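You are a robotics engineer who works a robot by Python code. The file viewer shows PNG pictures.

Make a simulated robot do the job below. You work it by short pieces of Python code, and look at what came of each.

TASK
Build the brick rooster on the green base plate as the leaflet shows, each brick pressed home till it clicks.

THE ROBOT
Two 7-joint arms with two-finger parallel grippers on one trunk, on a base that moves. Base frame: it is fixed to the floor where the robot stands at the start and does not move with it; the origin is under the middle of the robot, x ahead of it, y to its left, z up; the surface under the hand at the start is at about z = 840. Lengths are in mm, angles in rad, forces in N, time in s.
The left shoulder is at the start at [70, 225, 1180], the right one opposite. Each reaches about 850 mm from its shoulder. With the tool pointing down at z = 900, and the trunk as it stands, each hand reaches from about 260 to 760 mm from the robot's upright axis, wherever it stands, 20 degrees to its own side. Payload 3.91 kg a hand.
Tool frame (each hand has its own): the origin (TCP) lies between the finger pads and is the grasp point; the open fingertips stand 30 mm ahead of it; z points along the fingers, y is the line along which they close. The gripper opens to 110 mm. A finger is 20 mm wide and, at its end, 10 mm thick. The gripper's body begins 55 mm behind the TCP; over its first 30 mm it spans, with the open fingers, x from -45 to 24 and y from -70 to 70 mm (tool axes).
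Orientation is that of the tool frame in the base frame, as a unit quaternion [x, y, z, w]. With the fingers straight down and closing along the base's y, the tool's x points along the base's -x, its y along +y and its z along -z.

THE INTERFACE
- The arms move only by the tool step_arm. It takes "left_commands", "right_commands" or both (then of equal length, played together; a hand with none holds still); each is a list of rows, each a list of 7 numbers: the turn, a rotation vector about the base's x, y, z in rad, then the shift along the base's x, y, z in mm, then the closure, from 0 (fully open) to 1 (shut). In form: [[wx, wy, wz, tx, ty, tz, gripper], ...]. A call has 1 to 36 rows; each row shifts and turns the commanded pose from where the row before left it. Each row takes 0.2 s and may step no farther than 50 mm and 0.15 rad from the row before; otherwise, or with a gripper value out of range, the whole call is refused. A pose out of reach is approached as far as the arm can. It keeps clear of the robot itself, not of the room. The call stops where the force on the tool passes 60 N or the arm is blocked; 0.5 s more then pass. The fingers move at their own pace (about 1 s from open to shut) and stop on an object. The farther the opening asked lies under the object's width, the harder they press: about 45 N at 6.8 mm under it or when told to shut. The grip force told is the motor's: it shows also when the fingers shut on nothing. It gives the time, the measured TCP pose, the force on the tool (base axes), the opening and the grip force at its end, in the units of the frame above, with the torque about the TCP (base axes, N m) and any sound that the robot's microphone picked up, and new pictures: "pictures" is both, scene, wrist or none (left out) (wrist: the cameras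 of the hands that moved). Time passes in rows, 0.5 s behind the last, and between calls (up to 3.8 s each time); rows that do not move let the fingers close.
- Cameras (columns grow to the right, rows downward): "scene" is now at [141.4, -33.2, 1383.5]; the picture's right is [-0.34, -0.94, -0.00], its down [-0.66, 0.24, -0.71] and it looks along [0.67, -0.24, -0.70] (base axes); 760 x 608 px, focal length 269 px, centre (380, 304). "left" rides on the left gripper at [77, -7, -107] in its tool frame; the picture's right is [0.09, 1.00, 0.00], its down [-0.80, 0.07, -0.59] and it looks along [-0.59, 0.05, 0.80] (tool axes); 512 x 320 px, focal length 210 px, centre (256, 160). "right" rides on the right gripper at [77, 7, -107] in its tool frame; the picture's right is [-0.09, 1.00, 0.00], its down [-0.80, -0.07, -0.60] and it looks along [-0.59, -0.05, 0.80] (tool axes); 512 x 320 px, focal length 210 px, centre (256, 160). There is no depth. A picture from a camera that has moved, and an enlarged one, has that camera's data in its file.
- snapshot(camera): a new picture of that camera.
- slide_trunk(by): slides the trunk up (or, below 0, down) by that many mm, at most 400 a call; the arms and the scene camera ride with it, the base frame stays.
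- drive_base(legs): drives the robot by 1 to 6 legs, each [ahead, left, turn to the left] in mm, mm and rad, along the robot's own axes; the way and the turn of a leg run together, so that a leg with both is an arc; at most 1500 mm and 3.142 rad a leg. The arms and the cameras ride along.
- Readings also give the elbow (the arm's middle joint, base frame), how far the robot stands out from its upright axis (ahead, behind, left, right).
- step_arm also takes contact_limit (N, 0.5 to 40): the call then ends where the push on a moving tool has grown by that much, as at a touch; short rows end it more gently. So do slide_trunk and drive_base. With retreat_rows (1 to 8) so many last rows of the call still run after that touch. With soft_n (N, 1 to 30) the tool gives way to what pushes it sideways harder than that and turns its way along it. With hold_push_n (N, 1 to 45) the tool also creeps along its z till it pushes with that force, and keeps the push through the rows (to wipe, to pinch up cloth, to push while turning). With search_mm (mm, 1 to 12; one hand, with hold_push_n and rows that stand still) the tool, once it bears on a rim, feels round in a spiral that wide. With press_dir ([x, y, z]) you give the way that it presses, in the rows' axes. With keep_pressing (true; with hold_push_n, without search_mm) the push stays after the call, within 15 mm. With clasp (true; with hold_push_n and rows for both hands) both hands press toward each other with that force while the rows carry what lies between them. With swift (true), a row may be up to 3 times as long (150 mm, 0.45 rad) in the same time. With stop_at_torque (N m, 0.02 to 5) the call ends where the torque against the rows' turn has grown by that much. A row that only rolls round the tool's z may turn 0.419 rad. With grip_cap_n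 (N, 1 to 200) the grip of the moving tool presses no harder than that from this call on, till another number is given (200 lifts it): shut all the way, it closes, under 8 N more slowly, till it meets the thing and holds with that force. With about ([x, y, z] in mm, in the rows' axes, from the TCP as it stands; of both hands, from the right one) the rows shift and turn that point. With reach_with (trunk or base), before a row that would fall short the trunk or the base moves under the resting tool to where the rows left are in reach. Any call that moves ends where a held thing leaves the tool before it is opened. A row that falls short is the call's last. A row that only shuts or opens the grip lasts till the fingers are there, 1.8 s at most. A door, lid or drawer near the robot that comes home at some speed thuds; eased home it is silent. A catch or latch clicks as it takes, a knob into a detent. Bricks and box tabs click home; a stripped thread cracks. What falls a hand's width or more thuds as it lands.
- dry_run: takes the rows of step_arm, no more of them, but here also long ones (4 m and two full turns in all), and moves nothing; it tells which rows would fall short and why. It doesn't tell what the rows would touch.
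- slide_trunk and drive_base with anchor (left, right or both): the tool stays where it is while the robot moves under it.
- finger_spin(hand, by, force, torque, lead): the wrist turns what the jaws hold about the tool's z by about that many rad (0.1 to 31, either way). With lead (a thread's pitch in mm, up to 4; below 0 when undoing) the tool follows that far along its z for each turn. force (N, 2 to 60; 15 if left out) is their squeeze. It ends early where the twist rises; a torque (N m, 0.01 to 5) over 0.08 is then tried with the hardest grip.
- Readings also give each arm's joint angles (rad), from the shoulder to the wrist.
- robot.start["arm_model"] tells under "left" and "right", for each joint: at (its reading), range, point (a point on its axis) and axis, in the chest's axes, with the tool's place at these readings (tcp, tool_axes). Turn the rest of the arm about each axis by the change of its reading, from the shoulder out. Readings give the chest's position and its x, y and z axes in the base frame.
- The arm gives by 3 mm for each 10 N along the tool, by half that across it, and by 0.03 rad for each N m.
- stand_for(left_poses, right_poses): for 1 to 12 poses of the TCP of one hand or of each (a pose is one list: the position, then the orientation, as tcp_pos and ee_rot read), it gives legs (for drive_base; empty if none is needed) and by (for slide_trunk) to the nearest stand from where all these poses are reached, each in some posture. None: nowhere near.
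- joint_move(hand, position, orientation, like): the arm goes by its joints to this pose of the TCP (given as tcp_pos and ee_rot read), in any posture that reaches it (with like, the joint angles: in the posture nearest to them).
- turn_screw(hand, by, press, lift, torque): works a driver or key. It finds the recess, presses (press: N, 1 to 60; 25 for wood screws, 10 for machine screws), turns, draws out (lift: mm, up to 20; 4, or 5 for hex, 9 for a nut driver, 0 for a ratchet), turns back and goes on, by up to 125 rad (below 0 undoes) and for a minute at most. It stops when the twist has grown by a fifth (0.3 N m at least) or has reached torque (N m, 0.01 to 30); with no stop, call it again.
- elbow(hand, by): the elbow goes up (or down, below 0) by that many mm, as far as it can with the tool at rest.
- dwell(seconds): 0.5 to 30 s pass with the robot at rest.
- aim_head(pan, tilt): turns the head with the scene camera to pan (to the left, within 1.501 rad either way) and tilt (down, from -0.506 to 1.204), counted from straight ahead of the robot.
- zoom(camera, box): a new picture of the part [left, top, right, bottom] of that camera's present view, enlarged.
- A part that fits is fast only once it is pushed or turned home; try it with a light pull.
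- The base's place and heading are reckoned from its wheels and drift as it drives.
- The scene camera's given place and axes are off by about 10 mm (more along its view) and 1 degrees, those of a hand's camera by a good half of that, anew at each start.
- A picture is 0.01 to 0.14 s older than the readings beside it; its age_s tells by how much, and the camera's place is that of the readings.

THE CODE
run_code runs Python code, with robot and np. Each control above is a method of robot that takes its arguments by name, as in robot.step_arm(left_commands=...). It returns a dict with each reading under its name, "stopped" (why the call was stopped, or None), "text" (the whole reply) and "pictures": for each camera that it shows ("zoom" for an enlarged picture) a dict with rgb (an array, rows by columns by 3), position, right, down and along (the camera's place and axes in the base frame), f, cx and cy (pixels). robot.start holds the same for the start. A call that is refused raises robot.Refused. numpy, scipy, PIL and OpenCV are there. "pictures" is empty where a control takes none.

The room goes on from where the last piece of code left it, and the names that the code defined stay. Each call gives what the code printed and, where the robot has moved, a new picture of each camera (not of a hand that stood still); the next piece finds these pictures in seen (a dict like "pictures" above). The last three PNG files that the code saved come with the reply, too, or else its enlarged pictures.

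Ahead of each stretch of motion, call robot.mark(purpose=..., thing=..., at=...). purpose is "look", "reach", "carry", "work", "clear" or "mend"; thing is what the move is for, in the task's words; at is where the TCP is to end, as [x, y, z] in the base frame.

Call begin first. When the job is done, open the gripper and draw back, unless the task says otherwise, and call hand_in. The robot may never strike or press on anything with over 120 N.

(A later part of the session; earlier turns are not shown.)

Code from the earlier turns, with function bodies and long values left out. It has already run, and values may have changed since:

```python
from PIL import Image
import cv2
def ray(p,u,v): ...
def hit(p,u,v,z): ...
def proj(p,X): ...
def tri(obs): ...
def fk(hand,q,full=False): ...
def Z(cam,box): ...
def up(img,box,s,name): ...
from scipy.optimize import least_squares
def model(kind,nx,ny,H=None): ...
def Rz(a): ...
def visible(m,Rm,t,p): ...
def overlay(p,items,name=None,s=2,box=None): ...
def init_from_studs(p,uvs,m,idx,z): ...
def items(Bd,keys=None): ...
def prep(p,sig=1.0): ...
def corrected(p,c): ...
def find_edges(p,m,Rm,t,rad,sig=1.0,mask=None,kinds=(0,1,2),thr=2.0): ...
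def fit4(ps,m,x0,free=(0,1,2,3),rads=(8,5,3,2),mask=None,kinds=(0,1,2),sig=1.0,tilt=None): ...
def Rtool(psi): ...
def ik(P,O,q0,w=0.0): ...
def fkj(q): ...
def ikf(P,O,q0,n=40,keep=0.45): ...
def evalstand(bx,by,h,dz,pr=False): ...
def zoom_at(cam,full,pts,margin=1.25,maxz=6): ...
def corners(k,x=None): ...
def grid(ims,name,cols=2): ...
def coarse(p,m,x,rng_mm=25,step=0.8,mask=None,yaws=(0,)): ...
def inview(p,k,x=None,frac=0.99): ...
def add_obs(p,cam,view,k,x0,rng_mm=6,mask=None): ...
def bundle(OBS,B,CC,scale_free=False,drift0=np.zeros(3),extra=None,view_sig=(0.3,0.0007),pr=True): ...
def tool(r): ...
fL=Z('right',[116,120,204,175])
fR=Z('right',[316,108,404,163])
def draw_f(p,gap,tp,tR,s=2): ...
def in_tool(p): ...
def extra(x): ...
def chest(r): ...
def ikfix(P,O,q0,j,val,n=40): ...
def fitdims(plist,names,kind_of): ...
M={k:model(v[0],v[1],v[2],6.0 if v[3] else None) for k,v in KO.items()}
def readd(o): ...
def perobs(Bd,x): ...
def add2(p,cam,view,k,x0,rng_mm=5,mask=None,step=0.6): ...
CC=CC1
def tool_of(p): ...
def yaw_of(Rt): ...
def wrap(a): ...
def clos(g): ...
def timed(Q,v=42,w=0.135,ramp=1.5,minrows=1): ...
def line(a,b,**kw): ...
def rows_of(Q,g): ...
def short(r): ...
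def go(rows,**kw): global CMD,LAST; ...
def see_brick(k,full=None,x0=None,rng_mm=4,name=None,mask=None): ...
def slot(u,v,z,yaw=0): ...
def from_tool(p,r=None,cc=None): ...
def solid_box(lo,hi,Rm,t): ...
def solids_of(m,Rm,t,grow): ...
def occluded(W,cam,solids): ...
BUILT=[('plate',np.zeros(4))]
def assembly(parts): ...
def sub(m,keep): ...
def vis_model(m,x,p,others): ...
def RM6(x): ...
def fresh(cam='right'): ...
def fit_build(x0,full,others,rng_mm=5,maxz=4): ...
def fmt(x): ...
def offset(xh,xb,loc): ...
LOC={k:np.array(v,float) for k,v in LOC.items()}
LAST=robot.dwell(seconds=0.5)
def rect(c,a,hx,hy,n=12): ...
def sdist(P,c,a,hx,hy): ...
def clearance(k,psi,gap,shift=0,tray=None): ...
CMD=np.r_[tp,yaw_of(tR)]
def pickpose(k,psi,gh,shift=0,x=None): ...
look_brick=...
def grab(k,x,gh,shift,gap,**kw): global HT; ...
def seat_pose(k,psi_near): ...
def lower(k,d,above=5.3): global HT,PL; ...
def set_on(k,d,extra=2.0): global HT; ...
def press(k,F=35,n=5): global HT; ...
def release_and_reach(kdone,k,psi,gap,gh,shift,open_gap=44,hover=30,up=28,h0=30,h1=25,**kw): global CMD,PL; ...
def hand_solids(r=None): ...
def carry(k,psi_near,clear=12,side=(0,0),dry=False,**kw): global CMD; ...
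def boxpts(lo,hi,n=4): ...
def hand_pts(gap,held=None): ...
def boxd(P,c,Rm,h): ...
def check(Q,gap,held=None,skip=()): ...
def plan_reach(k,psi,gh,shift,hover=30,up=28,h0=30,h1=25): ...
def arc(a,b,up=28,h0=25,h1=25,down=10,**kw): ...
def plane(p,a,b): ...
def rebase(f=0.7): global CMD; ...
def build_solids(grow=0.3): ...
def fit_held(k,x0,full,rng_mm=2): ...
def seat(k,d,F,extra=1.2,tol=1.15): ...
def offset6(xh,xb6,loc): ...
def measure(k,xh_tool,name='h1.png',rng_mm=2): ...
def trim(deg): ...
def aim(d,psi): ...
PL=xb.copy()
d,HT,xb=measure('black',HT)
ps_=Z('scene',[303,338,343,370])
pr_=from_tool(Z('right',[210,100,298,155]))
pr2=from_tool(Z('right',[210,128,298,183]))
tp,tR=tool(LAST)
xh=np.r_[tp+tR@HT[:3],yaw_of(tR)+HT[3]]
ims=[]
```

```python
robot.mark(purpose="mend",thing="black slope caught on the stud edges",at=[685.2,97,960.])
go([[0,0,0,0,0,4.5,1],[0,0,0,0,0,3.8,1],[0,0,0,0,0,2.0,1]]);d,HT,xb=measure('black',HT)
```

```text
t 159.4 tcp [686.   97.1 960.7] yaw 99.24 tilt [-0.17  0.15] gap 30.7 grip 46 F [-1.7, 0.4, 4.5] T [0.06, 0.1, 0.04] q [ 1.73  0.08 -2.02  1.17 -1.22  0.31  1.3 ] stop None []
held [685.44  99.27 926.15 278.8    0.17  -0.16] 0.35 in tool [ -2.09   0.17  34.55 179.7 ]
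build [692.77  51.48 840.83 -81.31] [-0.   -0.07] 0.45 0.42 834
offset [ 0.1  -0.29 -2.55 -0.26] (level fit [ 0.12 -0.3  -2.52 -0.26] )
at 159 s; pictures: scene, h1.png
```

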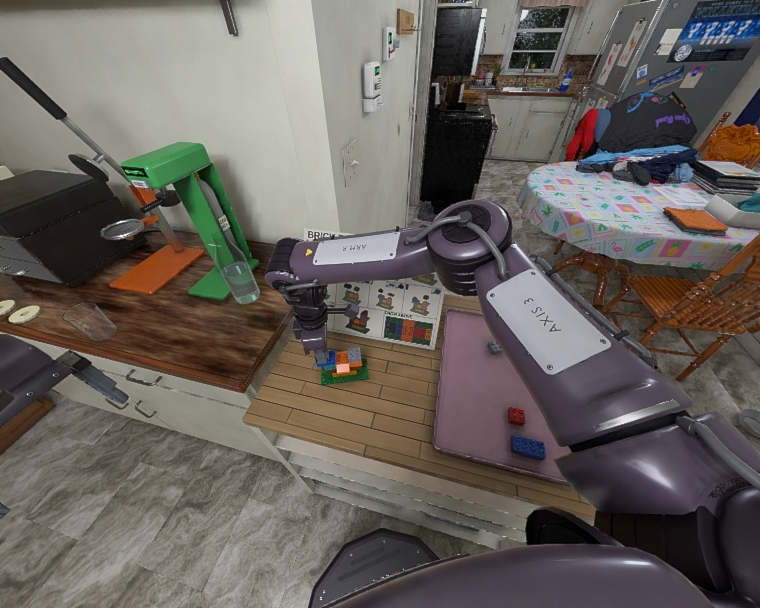

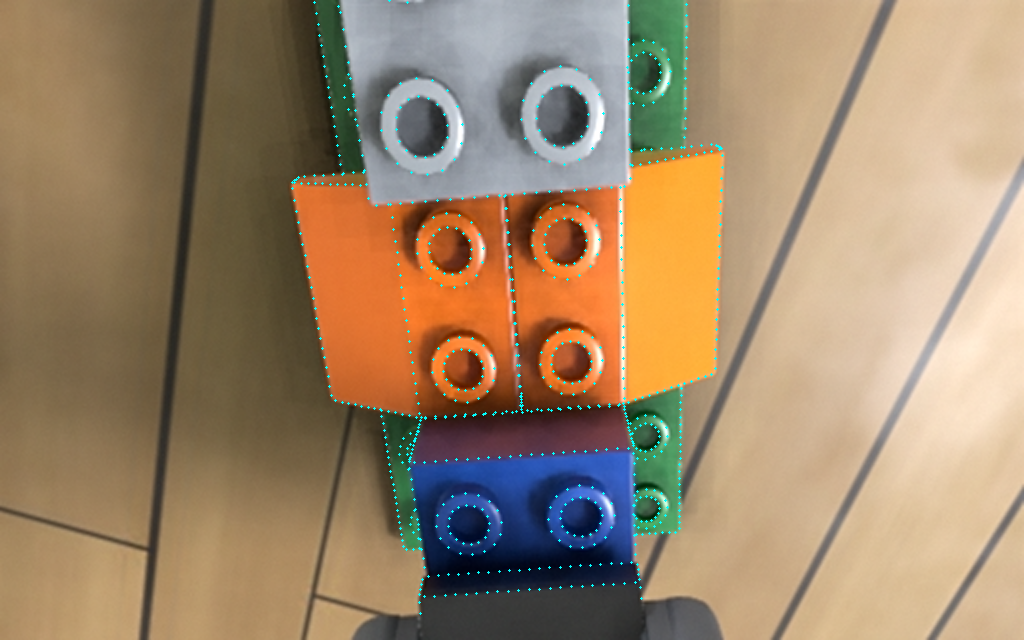

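```python
def cam_in_build(p,x6):
    Rb=RM6(x6);q=dict(p);q['position']=Rb.T@(np.array(p['position'])-x6[:3])
    for a in('right','down','along'): q[a]=Rb.T@np.array(p[a])
    return q
def stereo(k,name='h2.png'):
    full=fresh();tp,tR=tool(LAST);xh0=np.r_[tp+tR@HT[:3],yaw_of(tR)+HT[3]]
    xh,xh6,e,e6,pch,mh=fit_held(k,xh0,full);oth=hand_solids()+solids_of(M[k],Rz(xh[3]),xh[:3],0.7)
    xb,xb6,e,e6,pcb,mb,n=fit_build(PL,full,oth,2)
    sc=corrected(fresh('scene'),CC['scene']);A=assembly(BUILT)
    ps=corrected(zoom_at('scene',sc,A['P']@Rz(xb[3]).T+xb[:3],1.2,9),CC['scene'])
    m=vis_model(A,xb,ps,oth);xs=coarse(ps,m,xb.copy(),6,0.4);xs,e,n=fit4([ps],m,xs,rads=(4,3));xs6,e,n=fit4([ps],m,np.r_[xs,0,0],free=range(6),rads=(3,2))
    print('scene build',fmt(xs6),round(e,2),n)
    qs=cam_in_build(ps,xs6);qh=cam_in_build(pch,xb6);Rb=RM6(xb6)
    l0=np.r_[Rb.T@(xh[:3]-xb6[:3]),xh[3]-xb6[3]]
    tb=lambda sol:[(N@Rb,d-N@xb6[:3]) for N,d in sol]
    hs=tb(hand_solids());ms=vis_model(M[k],l0,qs,hs);l=l0.copy()
    for rad in(4,3,2.5):
        E=[(q,m_)+find_edges(q,m_,Rz(l[3]),l[:3],rad) for q,m_ in((qh,mh),(qs,ms))]
        def res(y): return np.concatenate([((proj(q,m_['P'][i]@Rz(y[3]).T+y[:3])-u)*n_).sum(1)*w*wt for (q,m_,i,u,n_,w),wt in zip(E,(1,2))])
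        l=least_squares(res,l,loss='cauchy',f_scale=0.8,x_scale=[1,1,1,.03]).x
    print('n scene pts',len(E[1][2]),'held-seat in build frame: hand only',(l0[:3]-LOC[k][:3]),'both',(l[:3]-LOC[k][:3]))
    q2=dict(qs);q2['rgb']=np.clip(255*(qs['rgb']/255.)**0.6,0,255).astype(np.uint8)
    overlay(q2,[(ms,Rz(l[3]),l[:3]),(m,np.eye(3),np.zeros(3))],name,s=2);return Rb@(LOC[k][:3]-l[:3])
print(stereo('black'))
```

```text
scene build [692.88  53.7  841.29 -81.34  -0.28   0.2 ] 0.38 1875
n scene pts 3 held-seat in build frame: hand only [-0.3  -0.07  2.54] both [-0.25 -0.06  2.61]
[ 0.1  -0.24 -2.61]
at 159 s; pictures: h2.png
```

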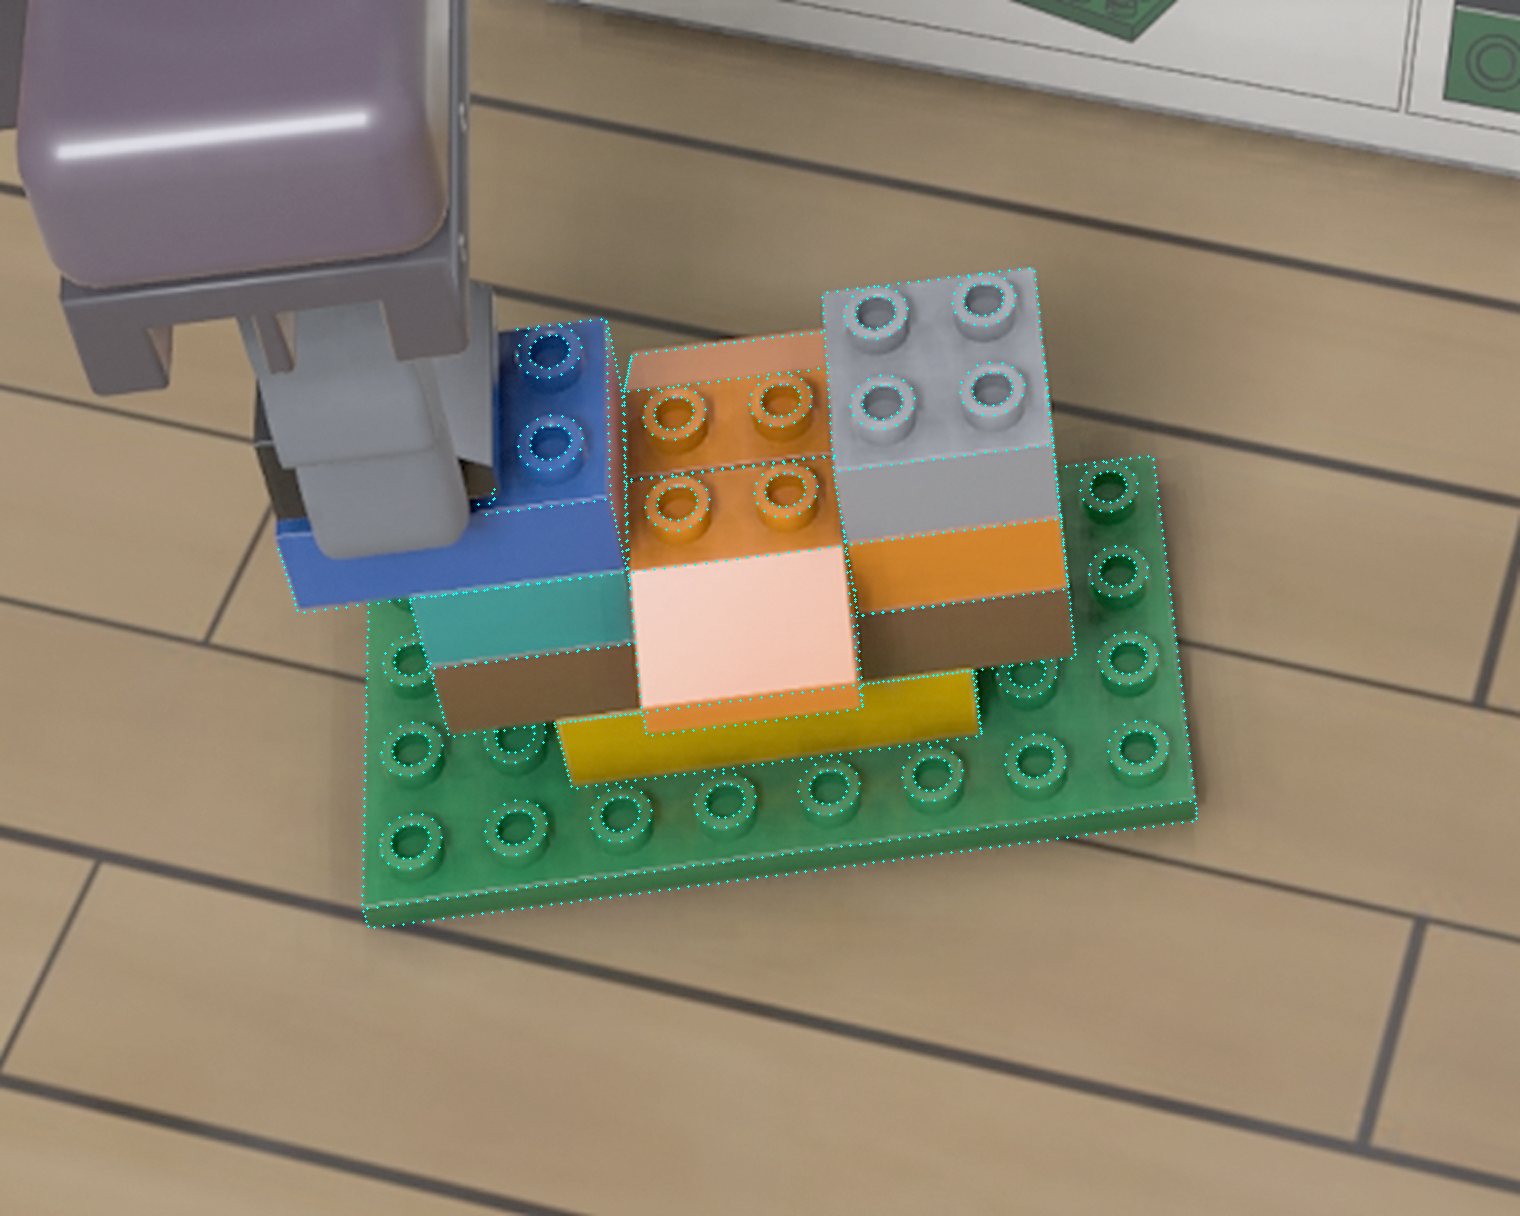

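```python
def stereo(k,sel,name='h2.png',box=None):
    full=fresh();tp,tR=tool(LAST);xh0=np.r_[tp+tR@HT[:3],yaw_of(tR)+HT[3]]
    xh,xh6,e,e6,pch,mh=fit_held(k,xh0,full);oth=hand_solids()+solids_of(M[k],Rz(xh[3]),xh[:3],0.7)
    xb,xb6,e,e6,pcb,mb,n=fit_build(PL,full,oth,2)
    sc=corrected(fresh('scene'),CC['scene']);A=assembly(BUILT)
    ps=corrected(zoom_at('scene',sc,A['P']@Rz(xb[3]).T+xb[:3],1.2,9),CC['scene'])
    m=vis_model(A,xb,ps,oth);xs=coarse(ps,m,xb.copy(),6,0.4);xs,e,n=fit4([ps],m,xs,rads=(4,3));xs6,e,n=fit4([ps],m,np.r_[xs,0,0],free=range(6),rads=(3,2))
    qs=cam_in_build(ps,xs6);qh=cam_in_build(pch,xb6);Rb=RM6(xb6)
    l0=np.r_[Rb.T@(xh[:3]-xb6[:3]),xh[3]-xb6[3]]
    ms=sub(M[k],visible(M[k],Rz(l0[3]),l0[:3],qs)&sel(M[k]['P'],M[k]['K']));l=l0.copy()
    for rad in(4,3,2.5):
        E=[(q,m_)+find_edges(q,m_,Rz(l[3]),l[:3],rad) for q,m_ in((qh,mh),(qs,ms))]
        def res(y): return np.concatenate([((proj(q,m_['P'][i]@Rz(y[3]).T+y[:3])-u)*n_).sum(1)*w*wt for (q,m_,i,u,n_,w),wt in zip(E,(0.6,2))])
        l=least_squares(res,l,loss='cauchy',f_scale=1.0,x_scale=[1,1,1,.03]).x
    print('n scene pts',len(E[1][2]),'held-seat in build frame: hand only',(l0[:3]-LOC[k][:3]),'both',(l[:3]-LOC[k][:3]))
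    q2=dict(qs);q2['rgb']=np.clip(255*(qs['rgb']/255.)**0.6,0,255).astype(np.uint8)
    c=proj(qs,l[:3])[0];overlay(q2,[(ms,Rz(l[3]),l[:3]),(m,np.eye(3),np.zeros(3))],name,s=5,box=[max(0,c[0]-110),max(0,c[1]-110),c[0]+110,c[1]+90]);return Rb@(LOC[k][:3]-l[:3])
print(stereo('black',lambda P,K:(K==0)&(((P[:,0]<-12.5)&(P[:,1]<-8))|((P[:,0]>12.5)&(P[:,1]<14)))))
```

```text
n scene pts 63 held-seat in build frame: hand only [-0.32 -0.06  2.53] both [ 0.56 -0.02  3.85]
[-0.06  0.55 -3.85]
at 159 s; pictures: h2.png
```

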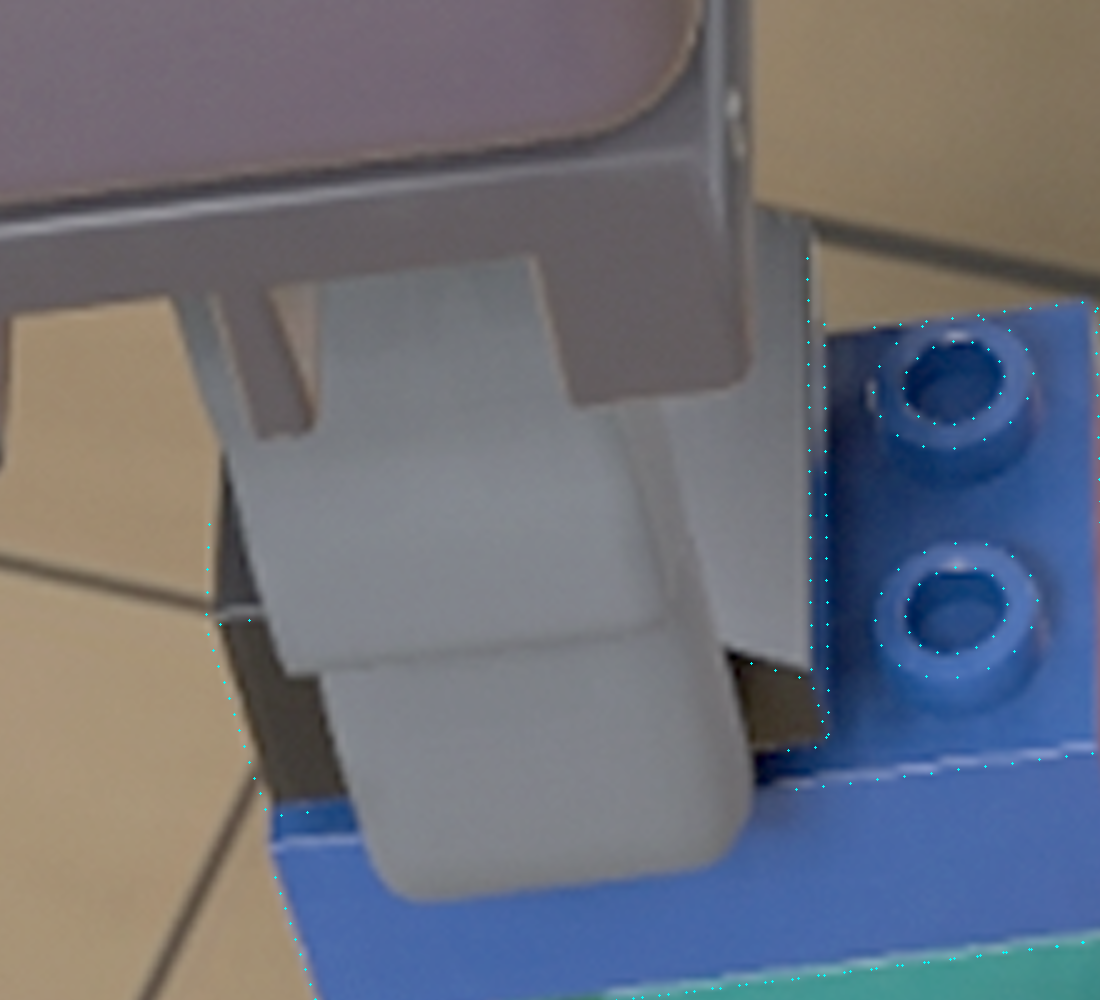

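```python
go([[0,0,0,-0.3,0,2.4,1],[0,0,0,-0.35,1.0,0,1],[0,0,0,0,0,0,1]])
selB=lambda P,K:(K==0)&(((P[:,0]<-12.5)&(P[:,1]<-8))|((P[:,0]>12.5)&(P[:,1]<14)))
d,HT,xb=measure('black',HT);print(stereo('black',selB))
```

```text
t 160.3 tcp [686.4  96.9 961.1] yaw 99.17 tilt [ 0. -0.] gap 30.7 grip 45 F [-0.4, 0.5, -0.3] T [0.05, 0.03, 0.02] q [ 1.73  0.08 -2.02  1.17 -1.23  0.31  1.3 ] stop None []
held [685.97  98.94 926.56 278.65  -0.11  -0.43] 0.36 in tool [ -2.08   0.2   34.5  179.8 ]
build [693.5   50.87 840.59 -81.67] [-0.12 -0.08] 0.47 0.44 825
offset [ 0.64 -0.56 -3.17 -0.63] (level fit [ 0.66 -0.56 -3.21 -0.63] )
n scene pts 65 held-seat in build frame: hand only [-0.64 -0.56  3.21] both [ 0.21 -0.53  4.47]
[ 0.5   0.28 -4.47]
at 160 s; pictures: scene, h1.png, h2.png
```

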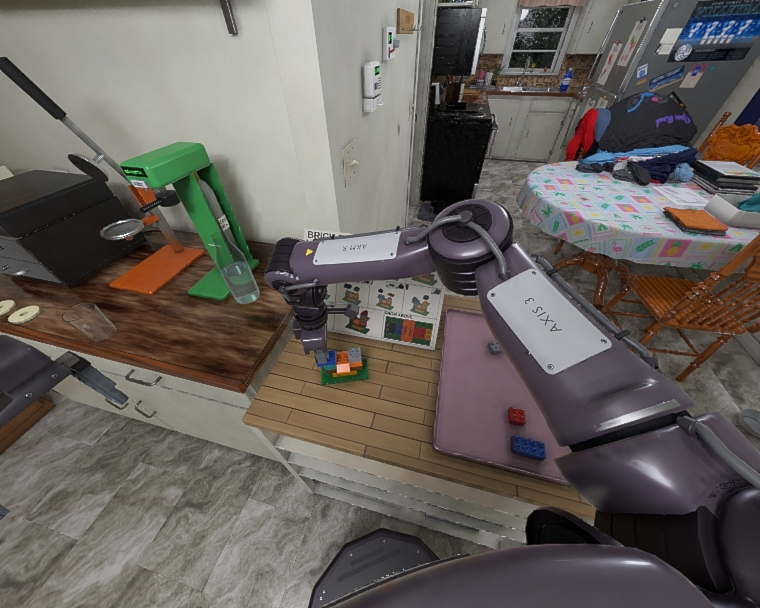

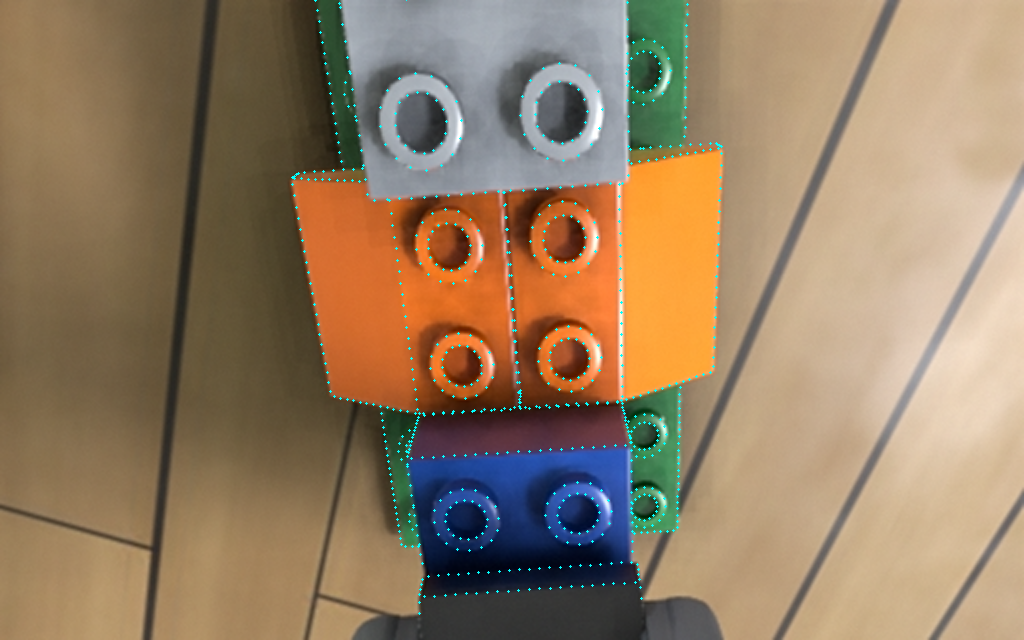

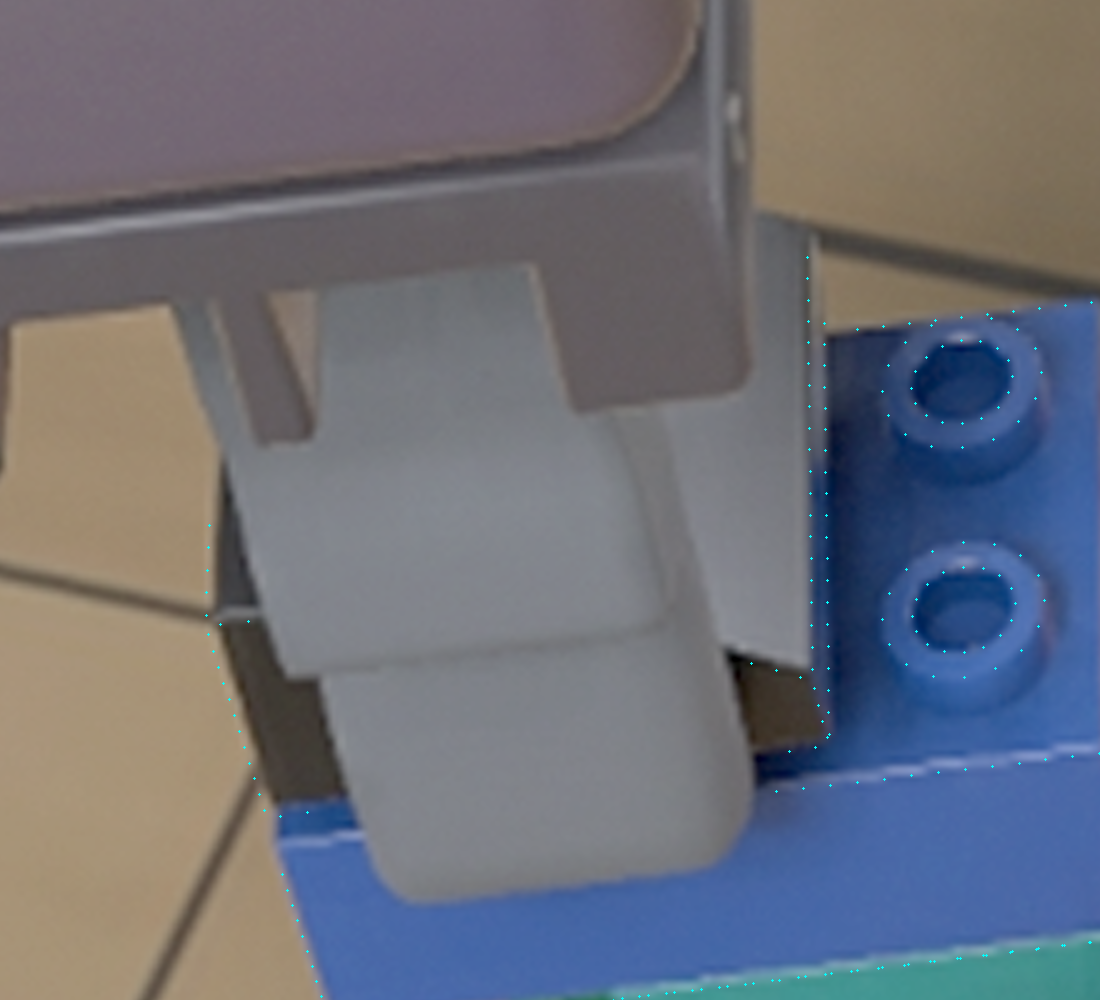

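```python
robot.mark(purpose="work",thing="press the black slope home",at=[686.6,97.5,957.])
go([[0,0,np.radians(-0.5),0.4,0.45,0,1],[0,0,0,0,0,-1.3,1],[0,0,0,0,0,-1.3,1],[0,0,0,0,0,-1.3,1]],contact_limit=15)
d,HT,xb=measure('black',HT);print(stereo('black',selB))
```

```text
t 161.3 tcp [686.   98.4 958.5] yaw 98.60 tilt [ 0.01 -0.16] gap 30.7 grip 45 F [0.8, -0.9, 6.2] T [-0.06, 0.0, 0.05] q [ 1.72  0.07 -2.02  1.15 -1.23  0.31  1.31] stop None []
held [685.6  100.36 923.96 278.08  -0.2   -0.42] 0.36 in tool [ -2.13   0.2   34.5  179.76]
build [692.58  51.62 839.36 -81.61] [-0.2 -0.1] 0.48 0.43 821
offset [ 0.05 -1.27 -1.77  0.03] (level fit [ 0.08 -1.27 -1.83  0.03] )
n scene pts 33 held-seat in build frame: hand only [-1.29  0.16  1.71] both [-1.73  0.17  1.02]
[ 0.08 -1.74 -1.02]
at 161 s; pictures: scene, h1.png, h2.png
```

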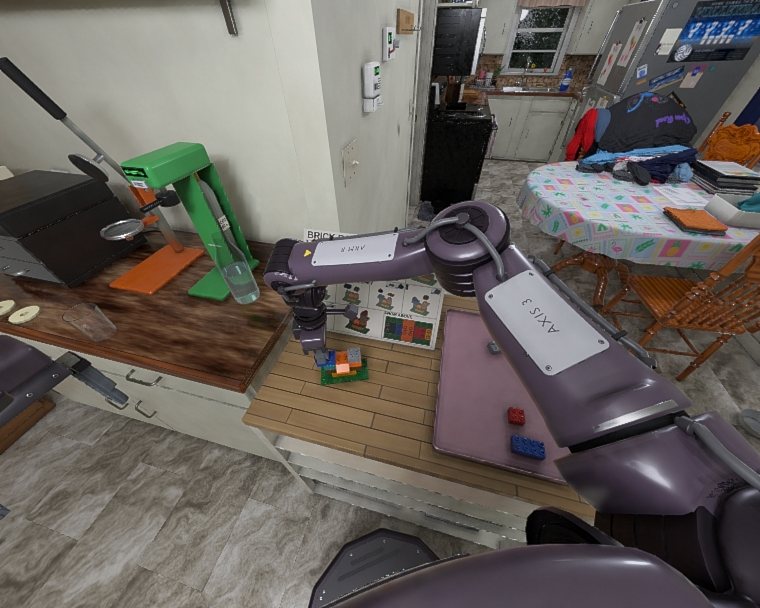

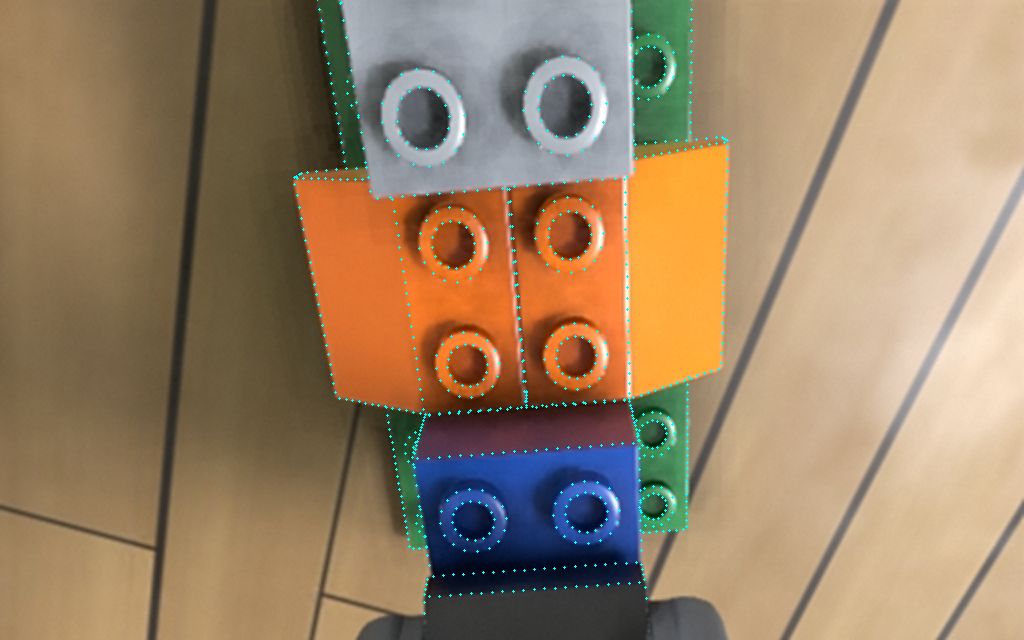

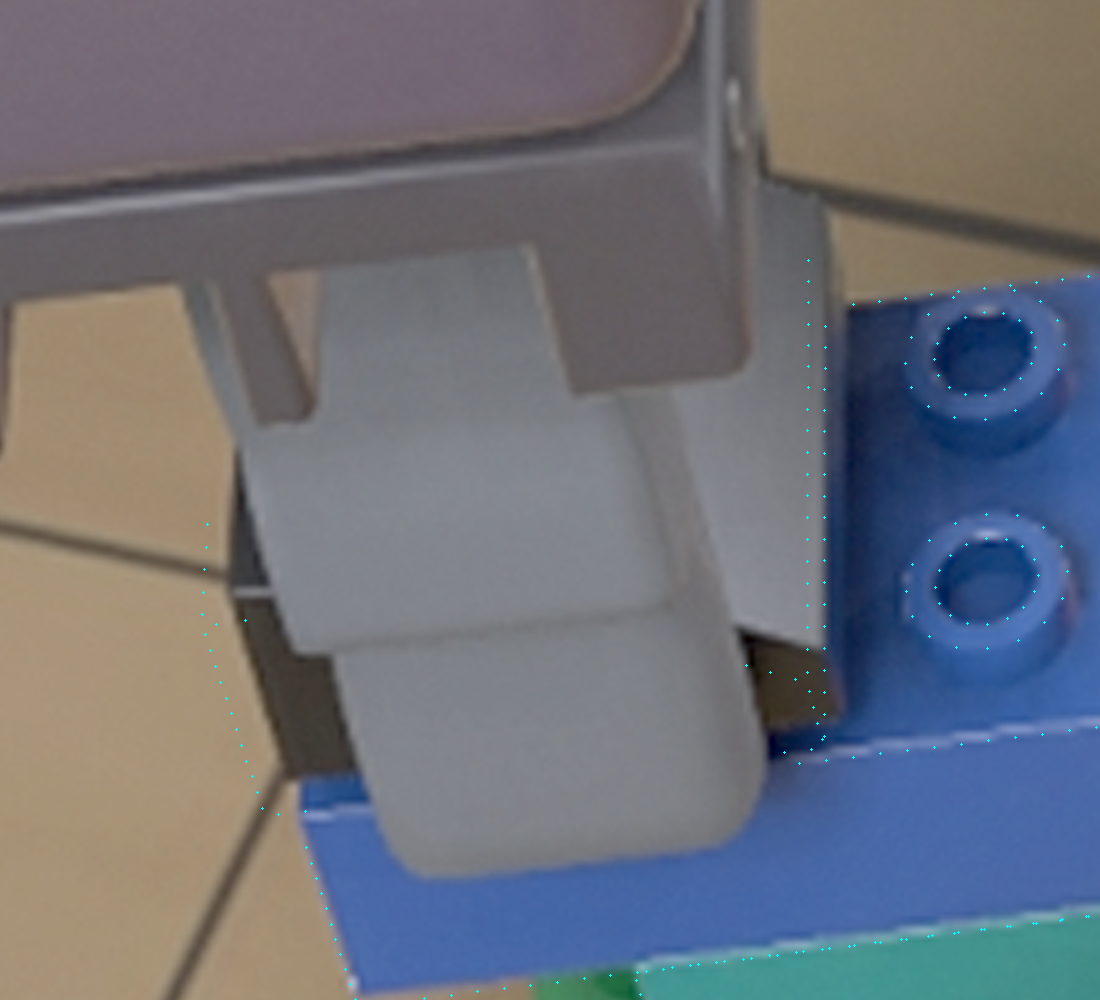

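```python
d,xb,ck=press('black',19,4)
```

```text
t 162.3 tcp [686.7 100.1 955.1] yaw 98.60 tilt [-0.06 -0.25] gap 30.7 grip 45 F [-1.5, -2.1, 18.5] T [-0.19, 0.17, 0.05] q [ 1.71  0.06 -2.02  1.13 -1.22  0.31  1.3 ] stop None ['heard: click']
held [686.27 102.23 920.39 277.94   0.11  -0.39] 0.25 in tool [ -2.29   0.16  34.68 179.66]
build [693.28  53.24 839.22 -81.52] [-0.31 -0.04] 0.53 0.42 791
offset [ 0.03 -1.47  1.62  0.22] (level fit [ 0.05 -1.47  1.61  0.21] )
at 162 s; pictures: scene, right, h1.png
```

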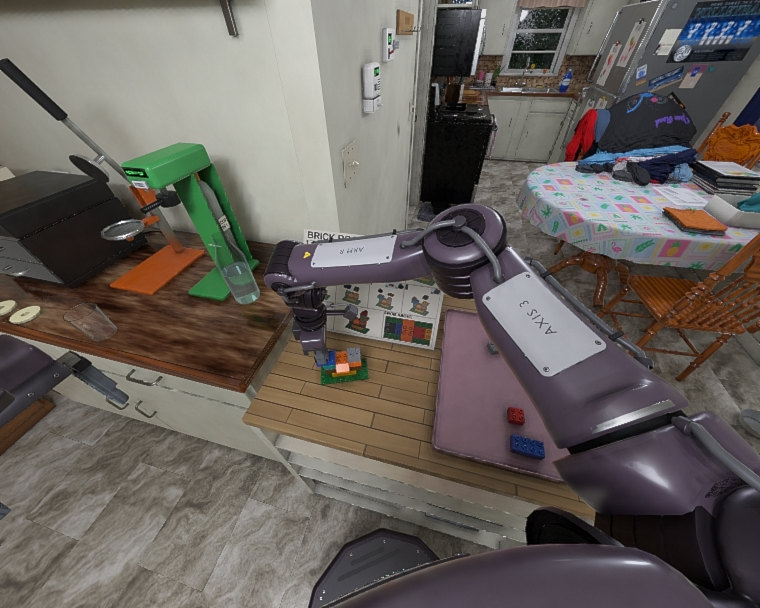

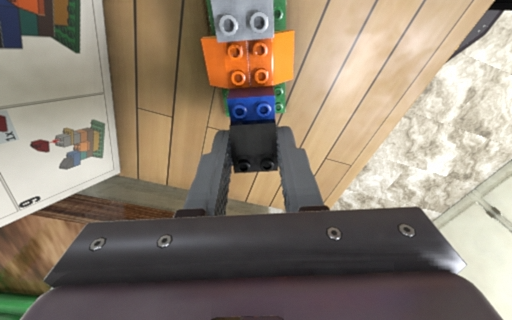

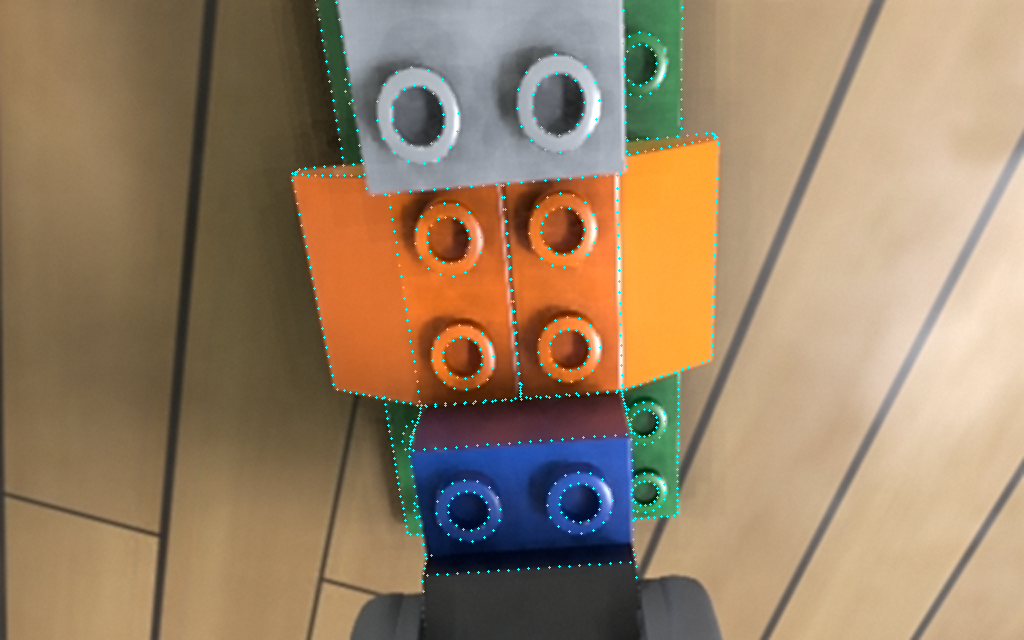

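```python
PL=np.array([693.0,51.8,840.2,np.radians(-81.55)]);BUILT.append(('black',LOC['black']))
BOW=np.array([-30,0,0,0.])
check(plan_reach('yp',93.3,31.2,-7.5,hover=22,up=30,h0=18,h1=35),48,skip=('yp','black'))
xk=release_and_reach('black','yp',93.3,48,31.2,-7.5,hover=22,up=30,h0=18,h1=35,open_gap=44)
```

```text
clear [((7.2, 0.2), 'B_b23'), ((18.1, 15.2), 'g2'), ((18.4, 0.0), 'B_teal'), ((18.5, 11.5), 'leaflet'), ((25.0, 4.5), 'B_g1'), ((28.2, 0.0), 'B_os2')] leaflet (18.5, 11.5) zmax 987.0
17 [686.7 100.1 955.1  98.6] -> [ 820.05 -430.45  898.44   93.3 ] every row is in reach
t 163.8 tcp [686.3  99.9 954.6] yaw 98.60 tilt [-0.22 -0.26] gap 43.5 grip 0 F [-0.3, -0.5, -0.8] T [-0.02, 0.01, 0.01] q [ 1.71  0.07 -2.02  1.15 -1.23  0.3   1.3 ] stop None []
t 167.8 tcp [ 819.4 -433.2  899.8] yaw 93.40 tilt [-0.16 -0.  ] gap 47.5 grip 0 F [-0.3, -0.3, -0.1] T [0.0, 0.04, 0.01] q [ 1.65  1.03 -2.18  0.94 -1.14  0.34  0.27] stop None []
yp [ 819.48 -436.59  846.01  -86.68] vs map [-1.    1.35  0.78  0.02] 0.3 321
at 168 s; pictures: scene, right, h1.png
```

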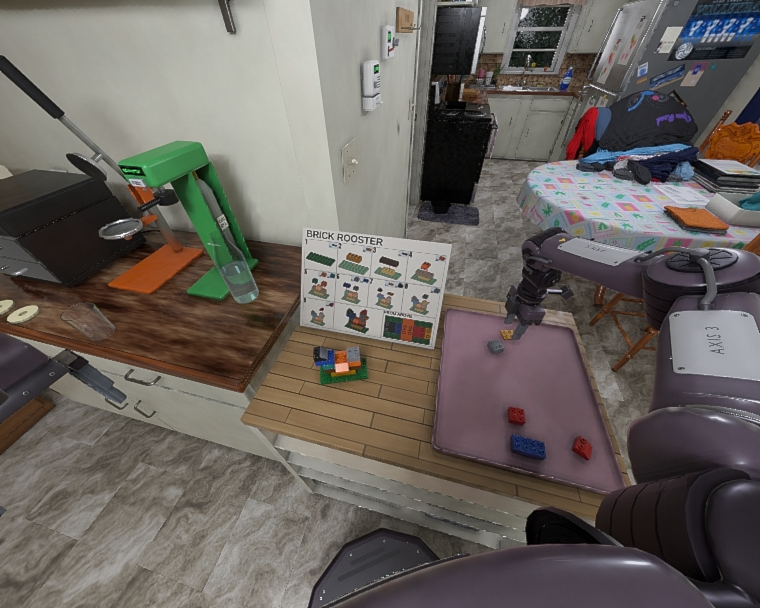

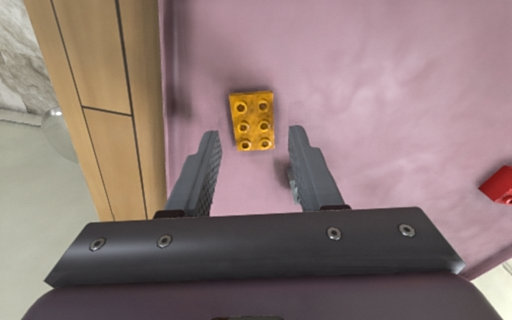

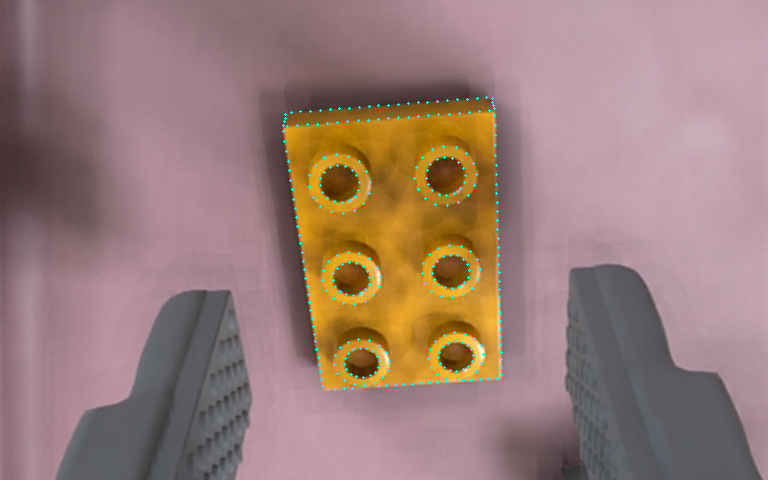

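```python
fM=Z('right',[208,104,304,164]);fL2=Z('right',[188,112,236,142]);fR2=Z('right',[272,112,320,142])
grid([cv2.resize(q['rgb'],None,fx=1.5,fy=1.5,interpolation=cv2.INTER_CUBIC) for q in (fL2,fR2,fL,fR)],'h2.png',2)
def build_view(name='h3.png',s=2):
    sc=corrected(fresh('scene'),CC['scene']);A=assembly(BUILT)
    ps=corrected(zoom_at('scene',sc,A['P']@Rz(PL[3]).T+PL[:3],1.2,9),CC['scene'])
    m=vis_model(A,PL,ps,[]);xs=coarse(ps,m,PL.copy(),6,0.4);xs,e,n=fit4([ps],m,xs,rads=(4,3));xs6,e,n=fit4([ps],m,np.r_[xs,0,0],free=range(6),rads=(3,2))
    print('scene build',fmt(xs6),round(e,2),n);q2=dict(ps);q2['rgb']=np.clip(255*(ps['rgb']/255.)**0.75,0,255).astype(np.uint8)
    overlay(q2,[(m,RM6(xs6),xs6[:3])],name,s=s);return ps,xs6
_=build_view(s=1.6)
```

```text
scene build [692.71  54.33 841.39 -81.46  -0.26   0.21] 0.4 2188
at 168 s; pictures: h2.png, h3.png
```

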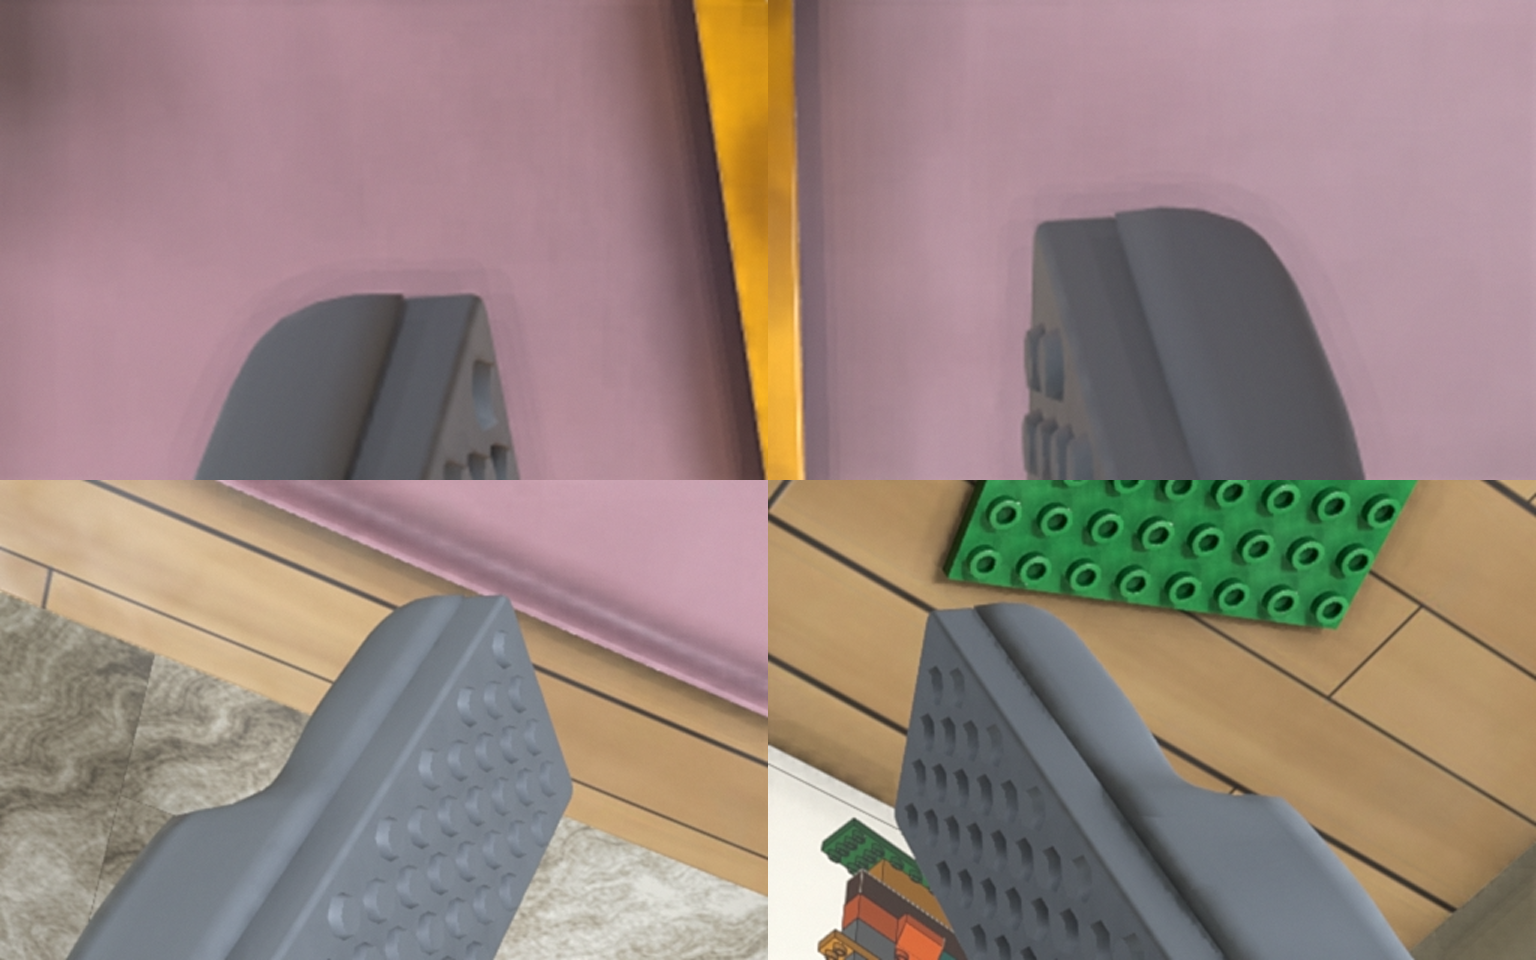

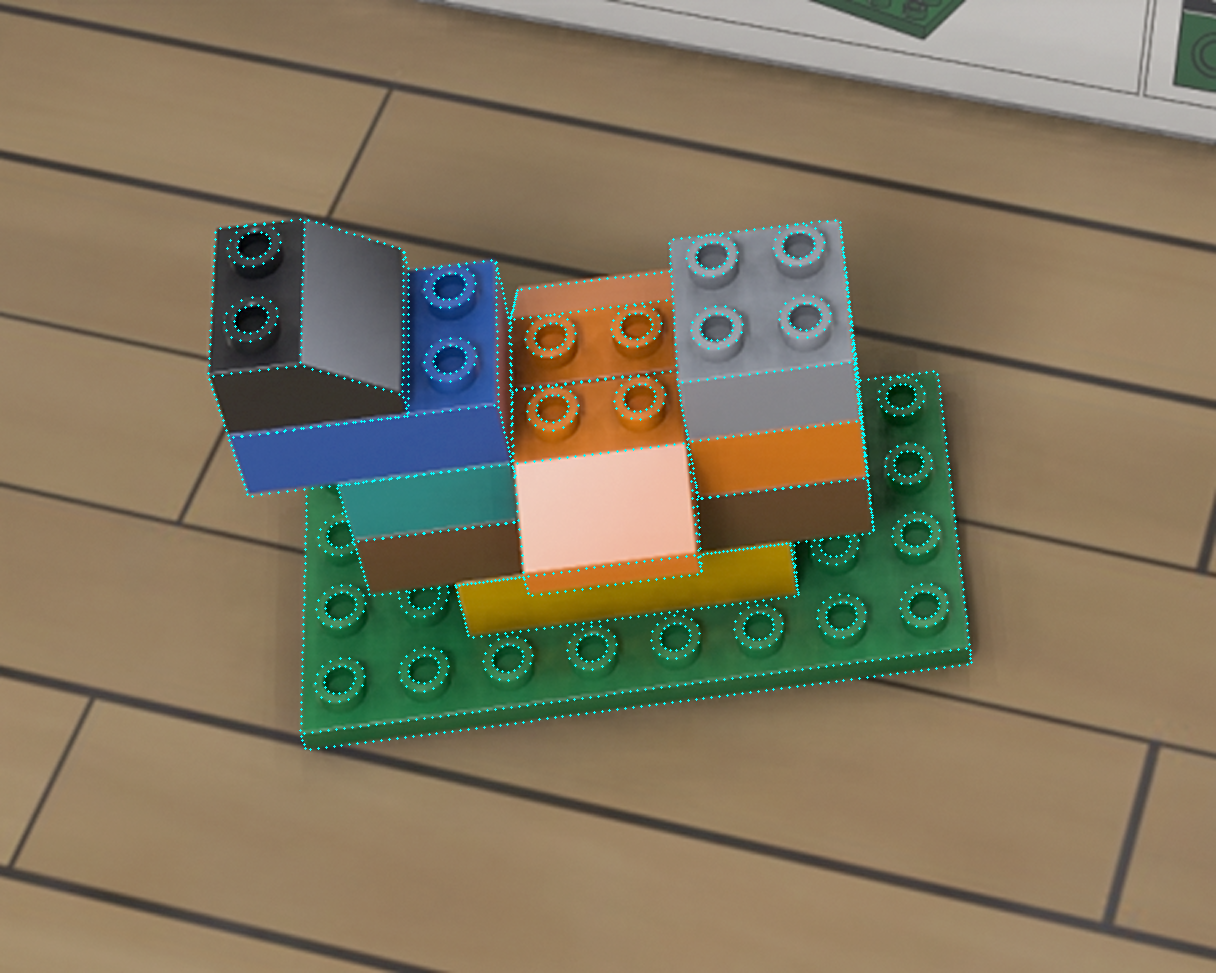

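```python
def shifted(p,dy):
    q=corrected(in_tool(p),CC['right']);q['position']=q['position']+[0,dy,0];return q
for (p1,uv1,p2,uv2,s) in [(fL2,(403,296),fL,(461,117),-1),(fR2,(348,214),fR,(207,126),1),(fL2,(481,294),fL,(508,116),-1),(fR2,(270,222),fR,(160,130),1)]:
    X,e=tri([(shifted(p1,0),uv1[0]/1.5,uv1[1]/1.5),(shifted(p2,-s*(110.05-47.6)/2),uv2[0]/1.5,uv2[1]/1.5)]);print(X,np.round(e,1))
xk=look_brick('yp',name=None);tp,tR=tool(LAST);print(tp[2]-xk[2],fmt(CMD))
```

```text
[ 11.44 -27.29  27.78] [1.2 0.6]
[10.14 28.35 29.02] [1.7 0.9]
[ 10.39 -24.31  29.42] [0.9 0.5]
[ 9.44 25.16 30.18] [1.3 0.7]
yp [ 819.48 -436.6   846.03  -86.7 ] vs map [-1.    1.34  0.8   0.  ] 0.3 321
53.76722560175881 [ 820.05 -430.45  898.44   93.3 ]
at 168 s; pictures: 570_zoom.png
```

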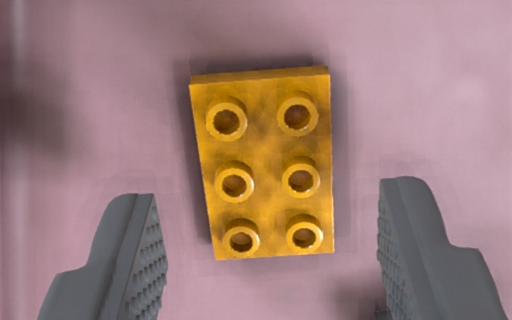

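```python
y=yaw_of(tR);want=xk[:3]+Rz(xk[3])@[-7.5,0,31.0]-Rz(y)@[0,0.3,0];dd=want-tp;dy=wrap(xk[3]+np.pi+np.radians(0.38)-y);print(dd,np.degrees(dy))
g=clos(44)
robot.mark(purpose="reach",thing="yellow 2x3 plate",at=want.tolist())
go([[0,0,dy,dd[0]*.7,dd[1]*.7,dd[2]*.3,g],[0,0,0,0,0,dd[2]*.3,g],[0,0,0,0,0,dd[2]*.22,g],[0,0,0,0,0,dd[2]*.12,g],[0,0,0,0,0,dd[2]*.06,g]],contact_limit=3)
xk=look_brick('yp',rng_mm=3);tp,tR=tool(LAST);print('in tool',tR.T@(xk[:3]-tp))
```

```text
[ -0.05   4.11 -22.77] 0.2758927894494199
t 169.8 tcp [ 820.2 -429.3  875.4] yaw 93.81 tilt [-0.01  0.16] gap 43.6 grip 0 F [0.6, -0.2, 0.4] T [0.05, -0.03, 0.02] q [ 1.58  1.   -2.17  0.91 -1.08  0.35  0.28] stop stopped in row 5 (right hand): the force on the tool changed by as much as was asked; the commanded pose now lies on the row's line, as far along as the tool got ["stopped in row 5 (right hand): the force on the tool changed by as much as was asked; the commanded pose now lies on the row's line, as far along as the tool got"]
yp [ 819.19 -435.83  845.27  -86.73] vs map [-1.29  2.11  0.03 -0.03] 0.28 317
in tool [ 6.54  1.44 30.12]
at 170 s; pictures: scene, right, h1.png
```

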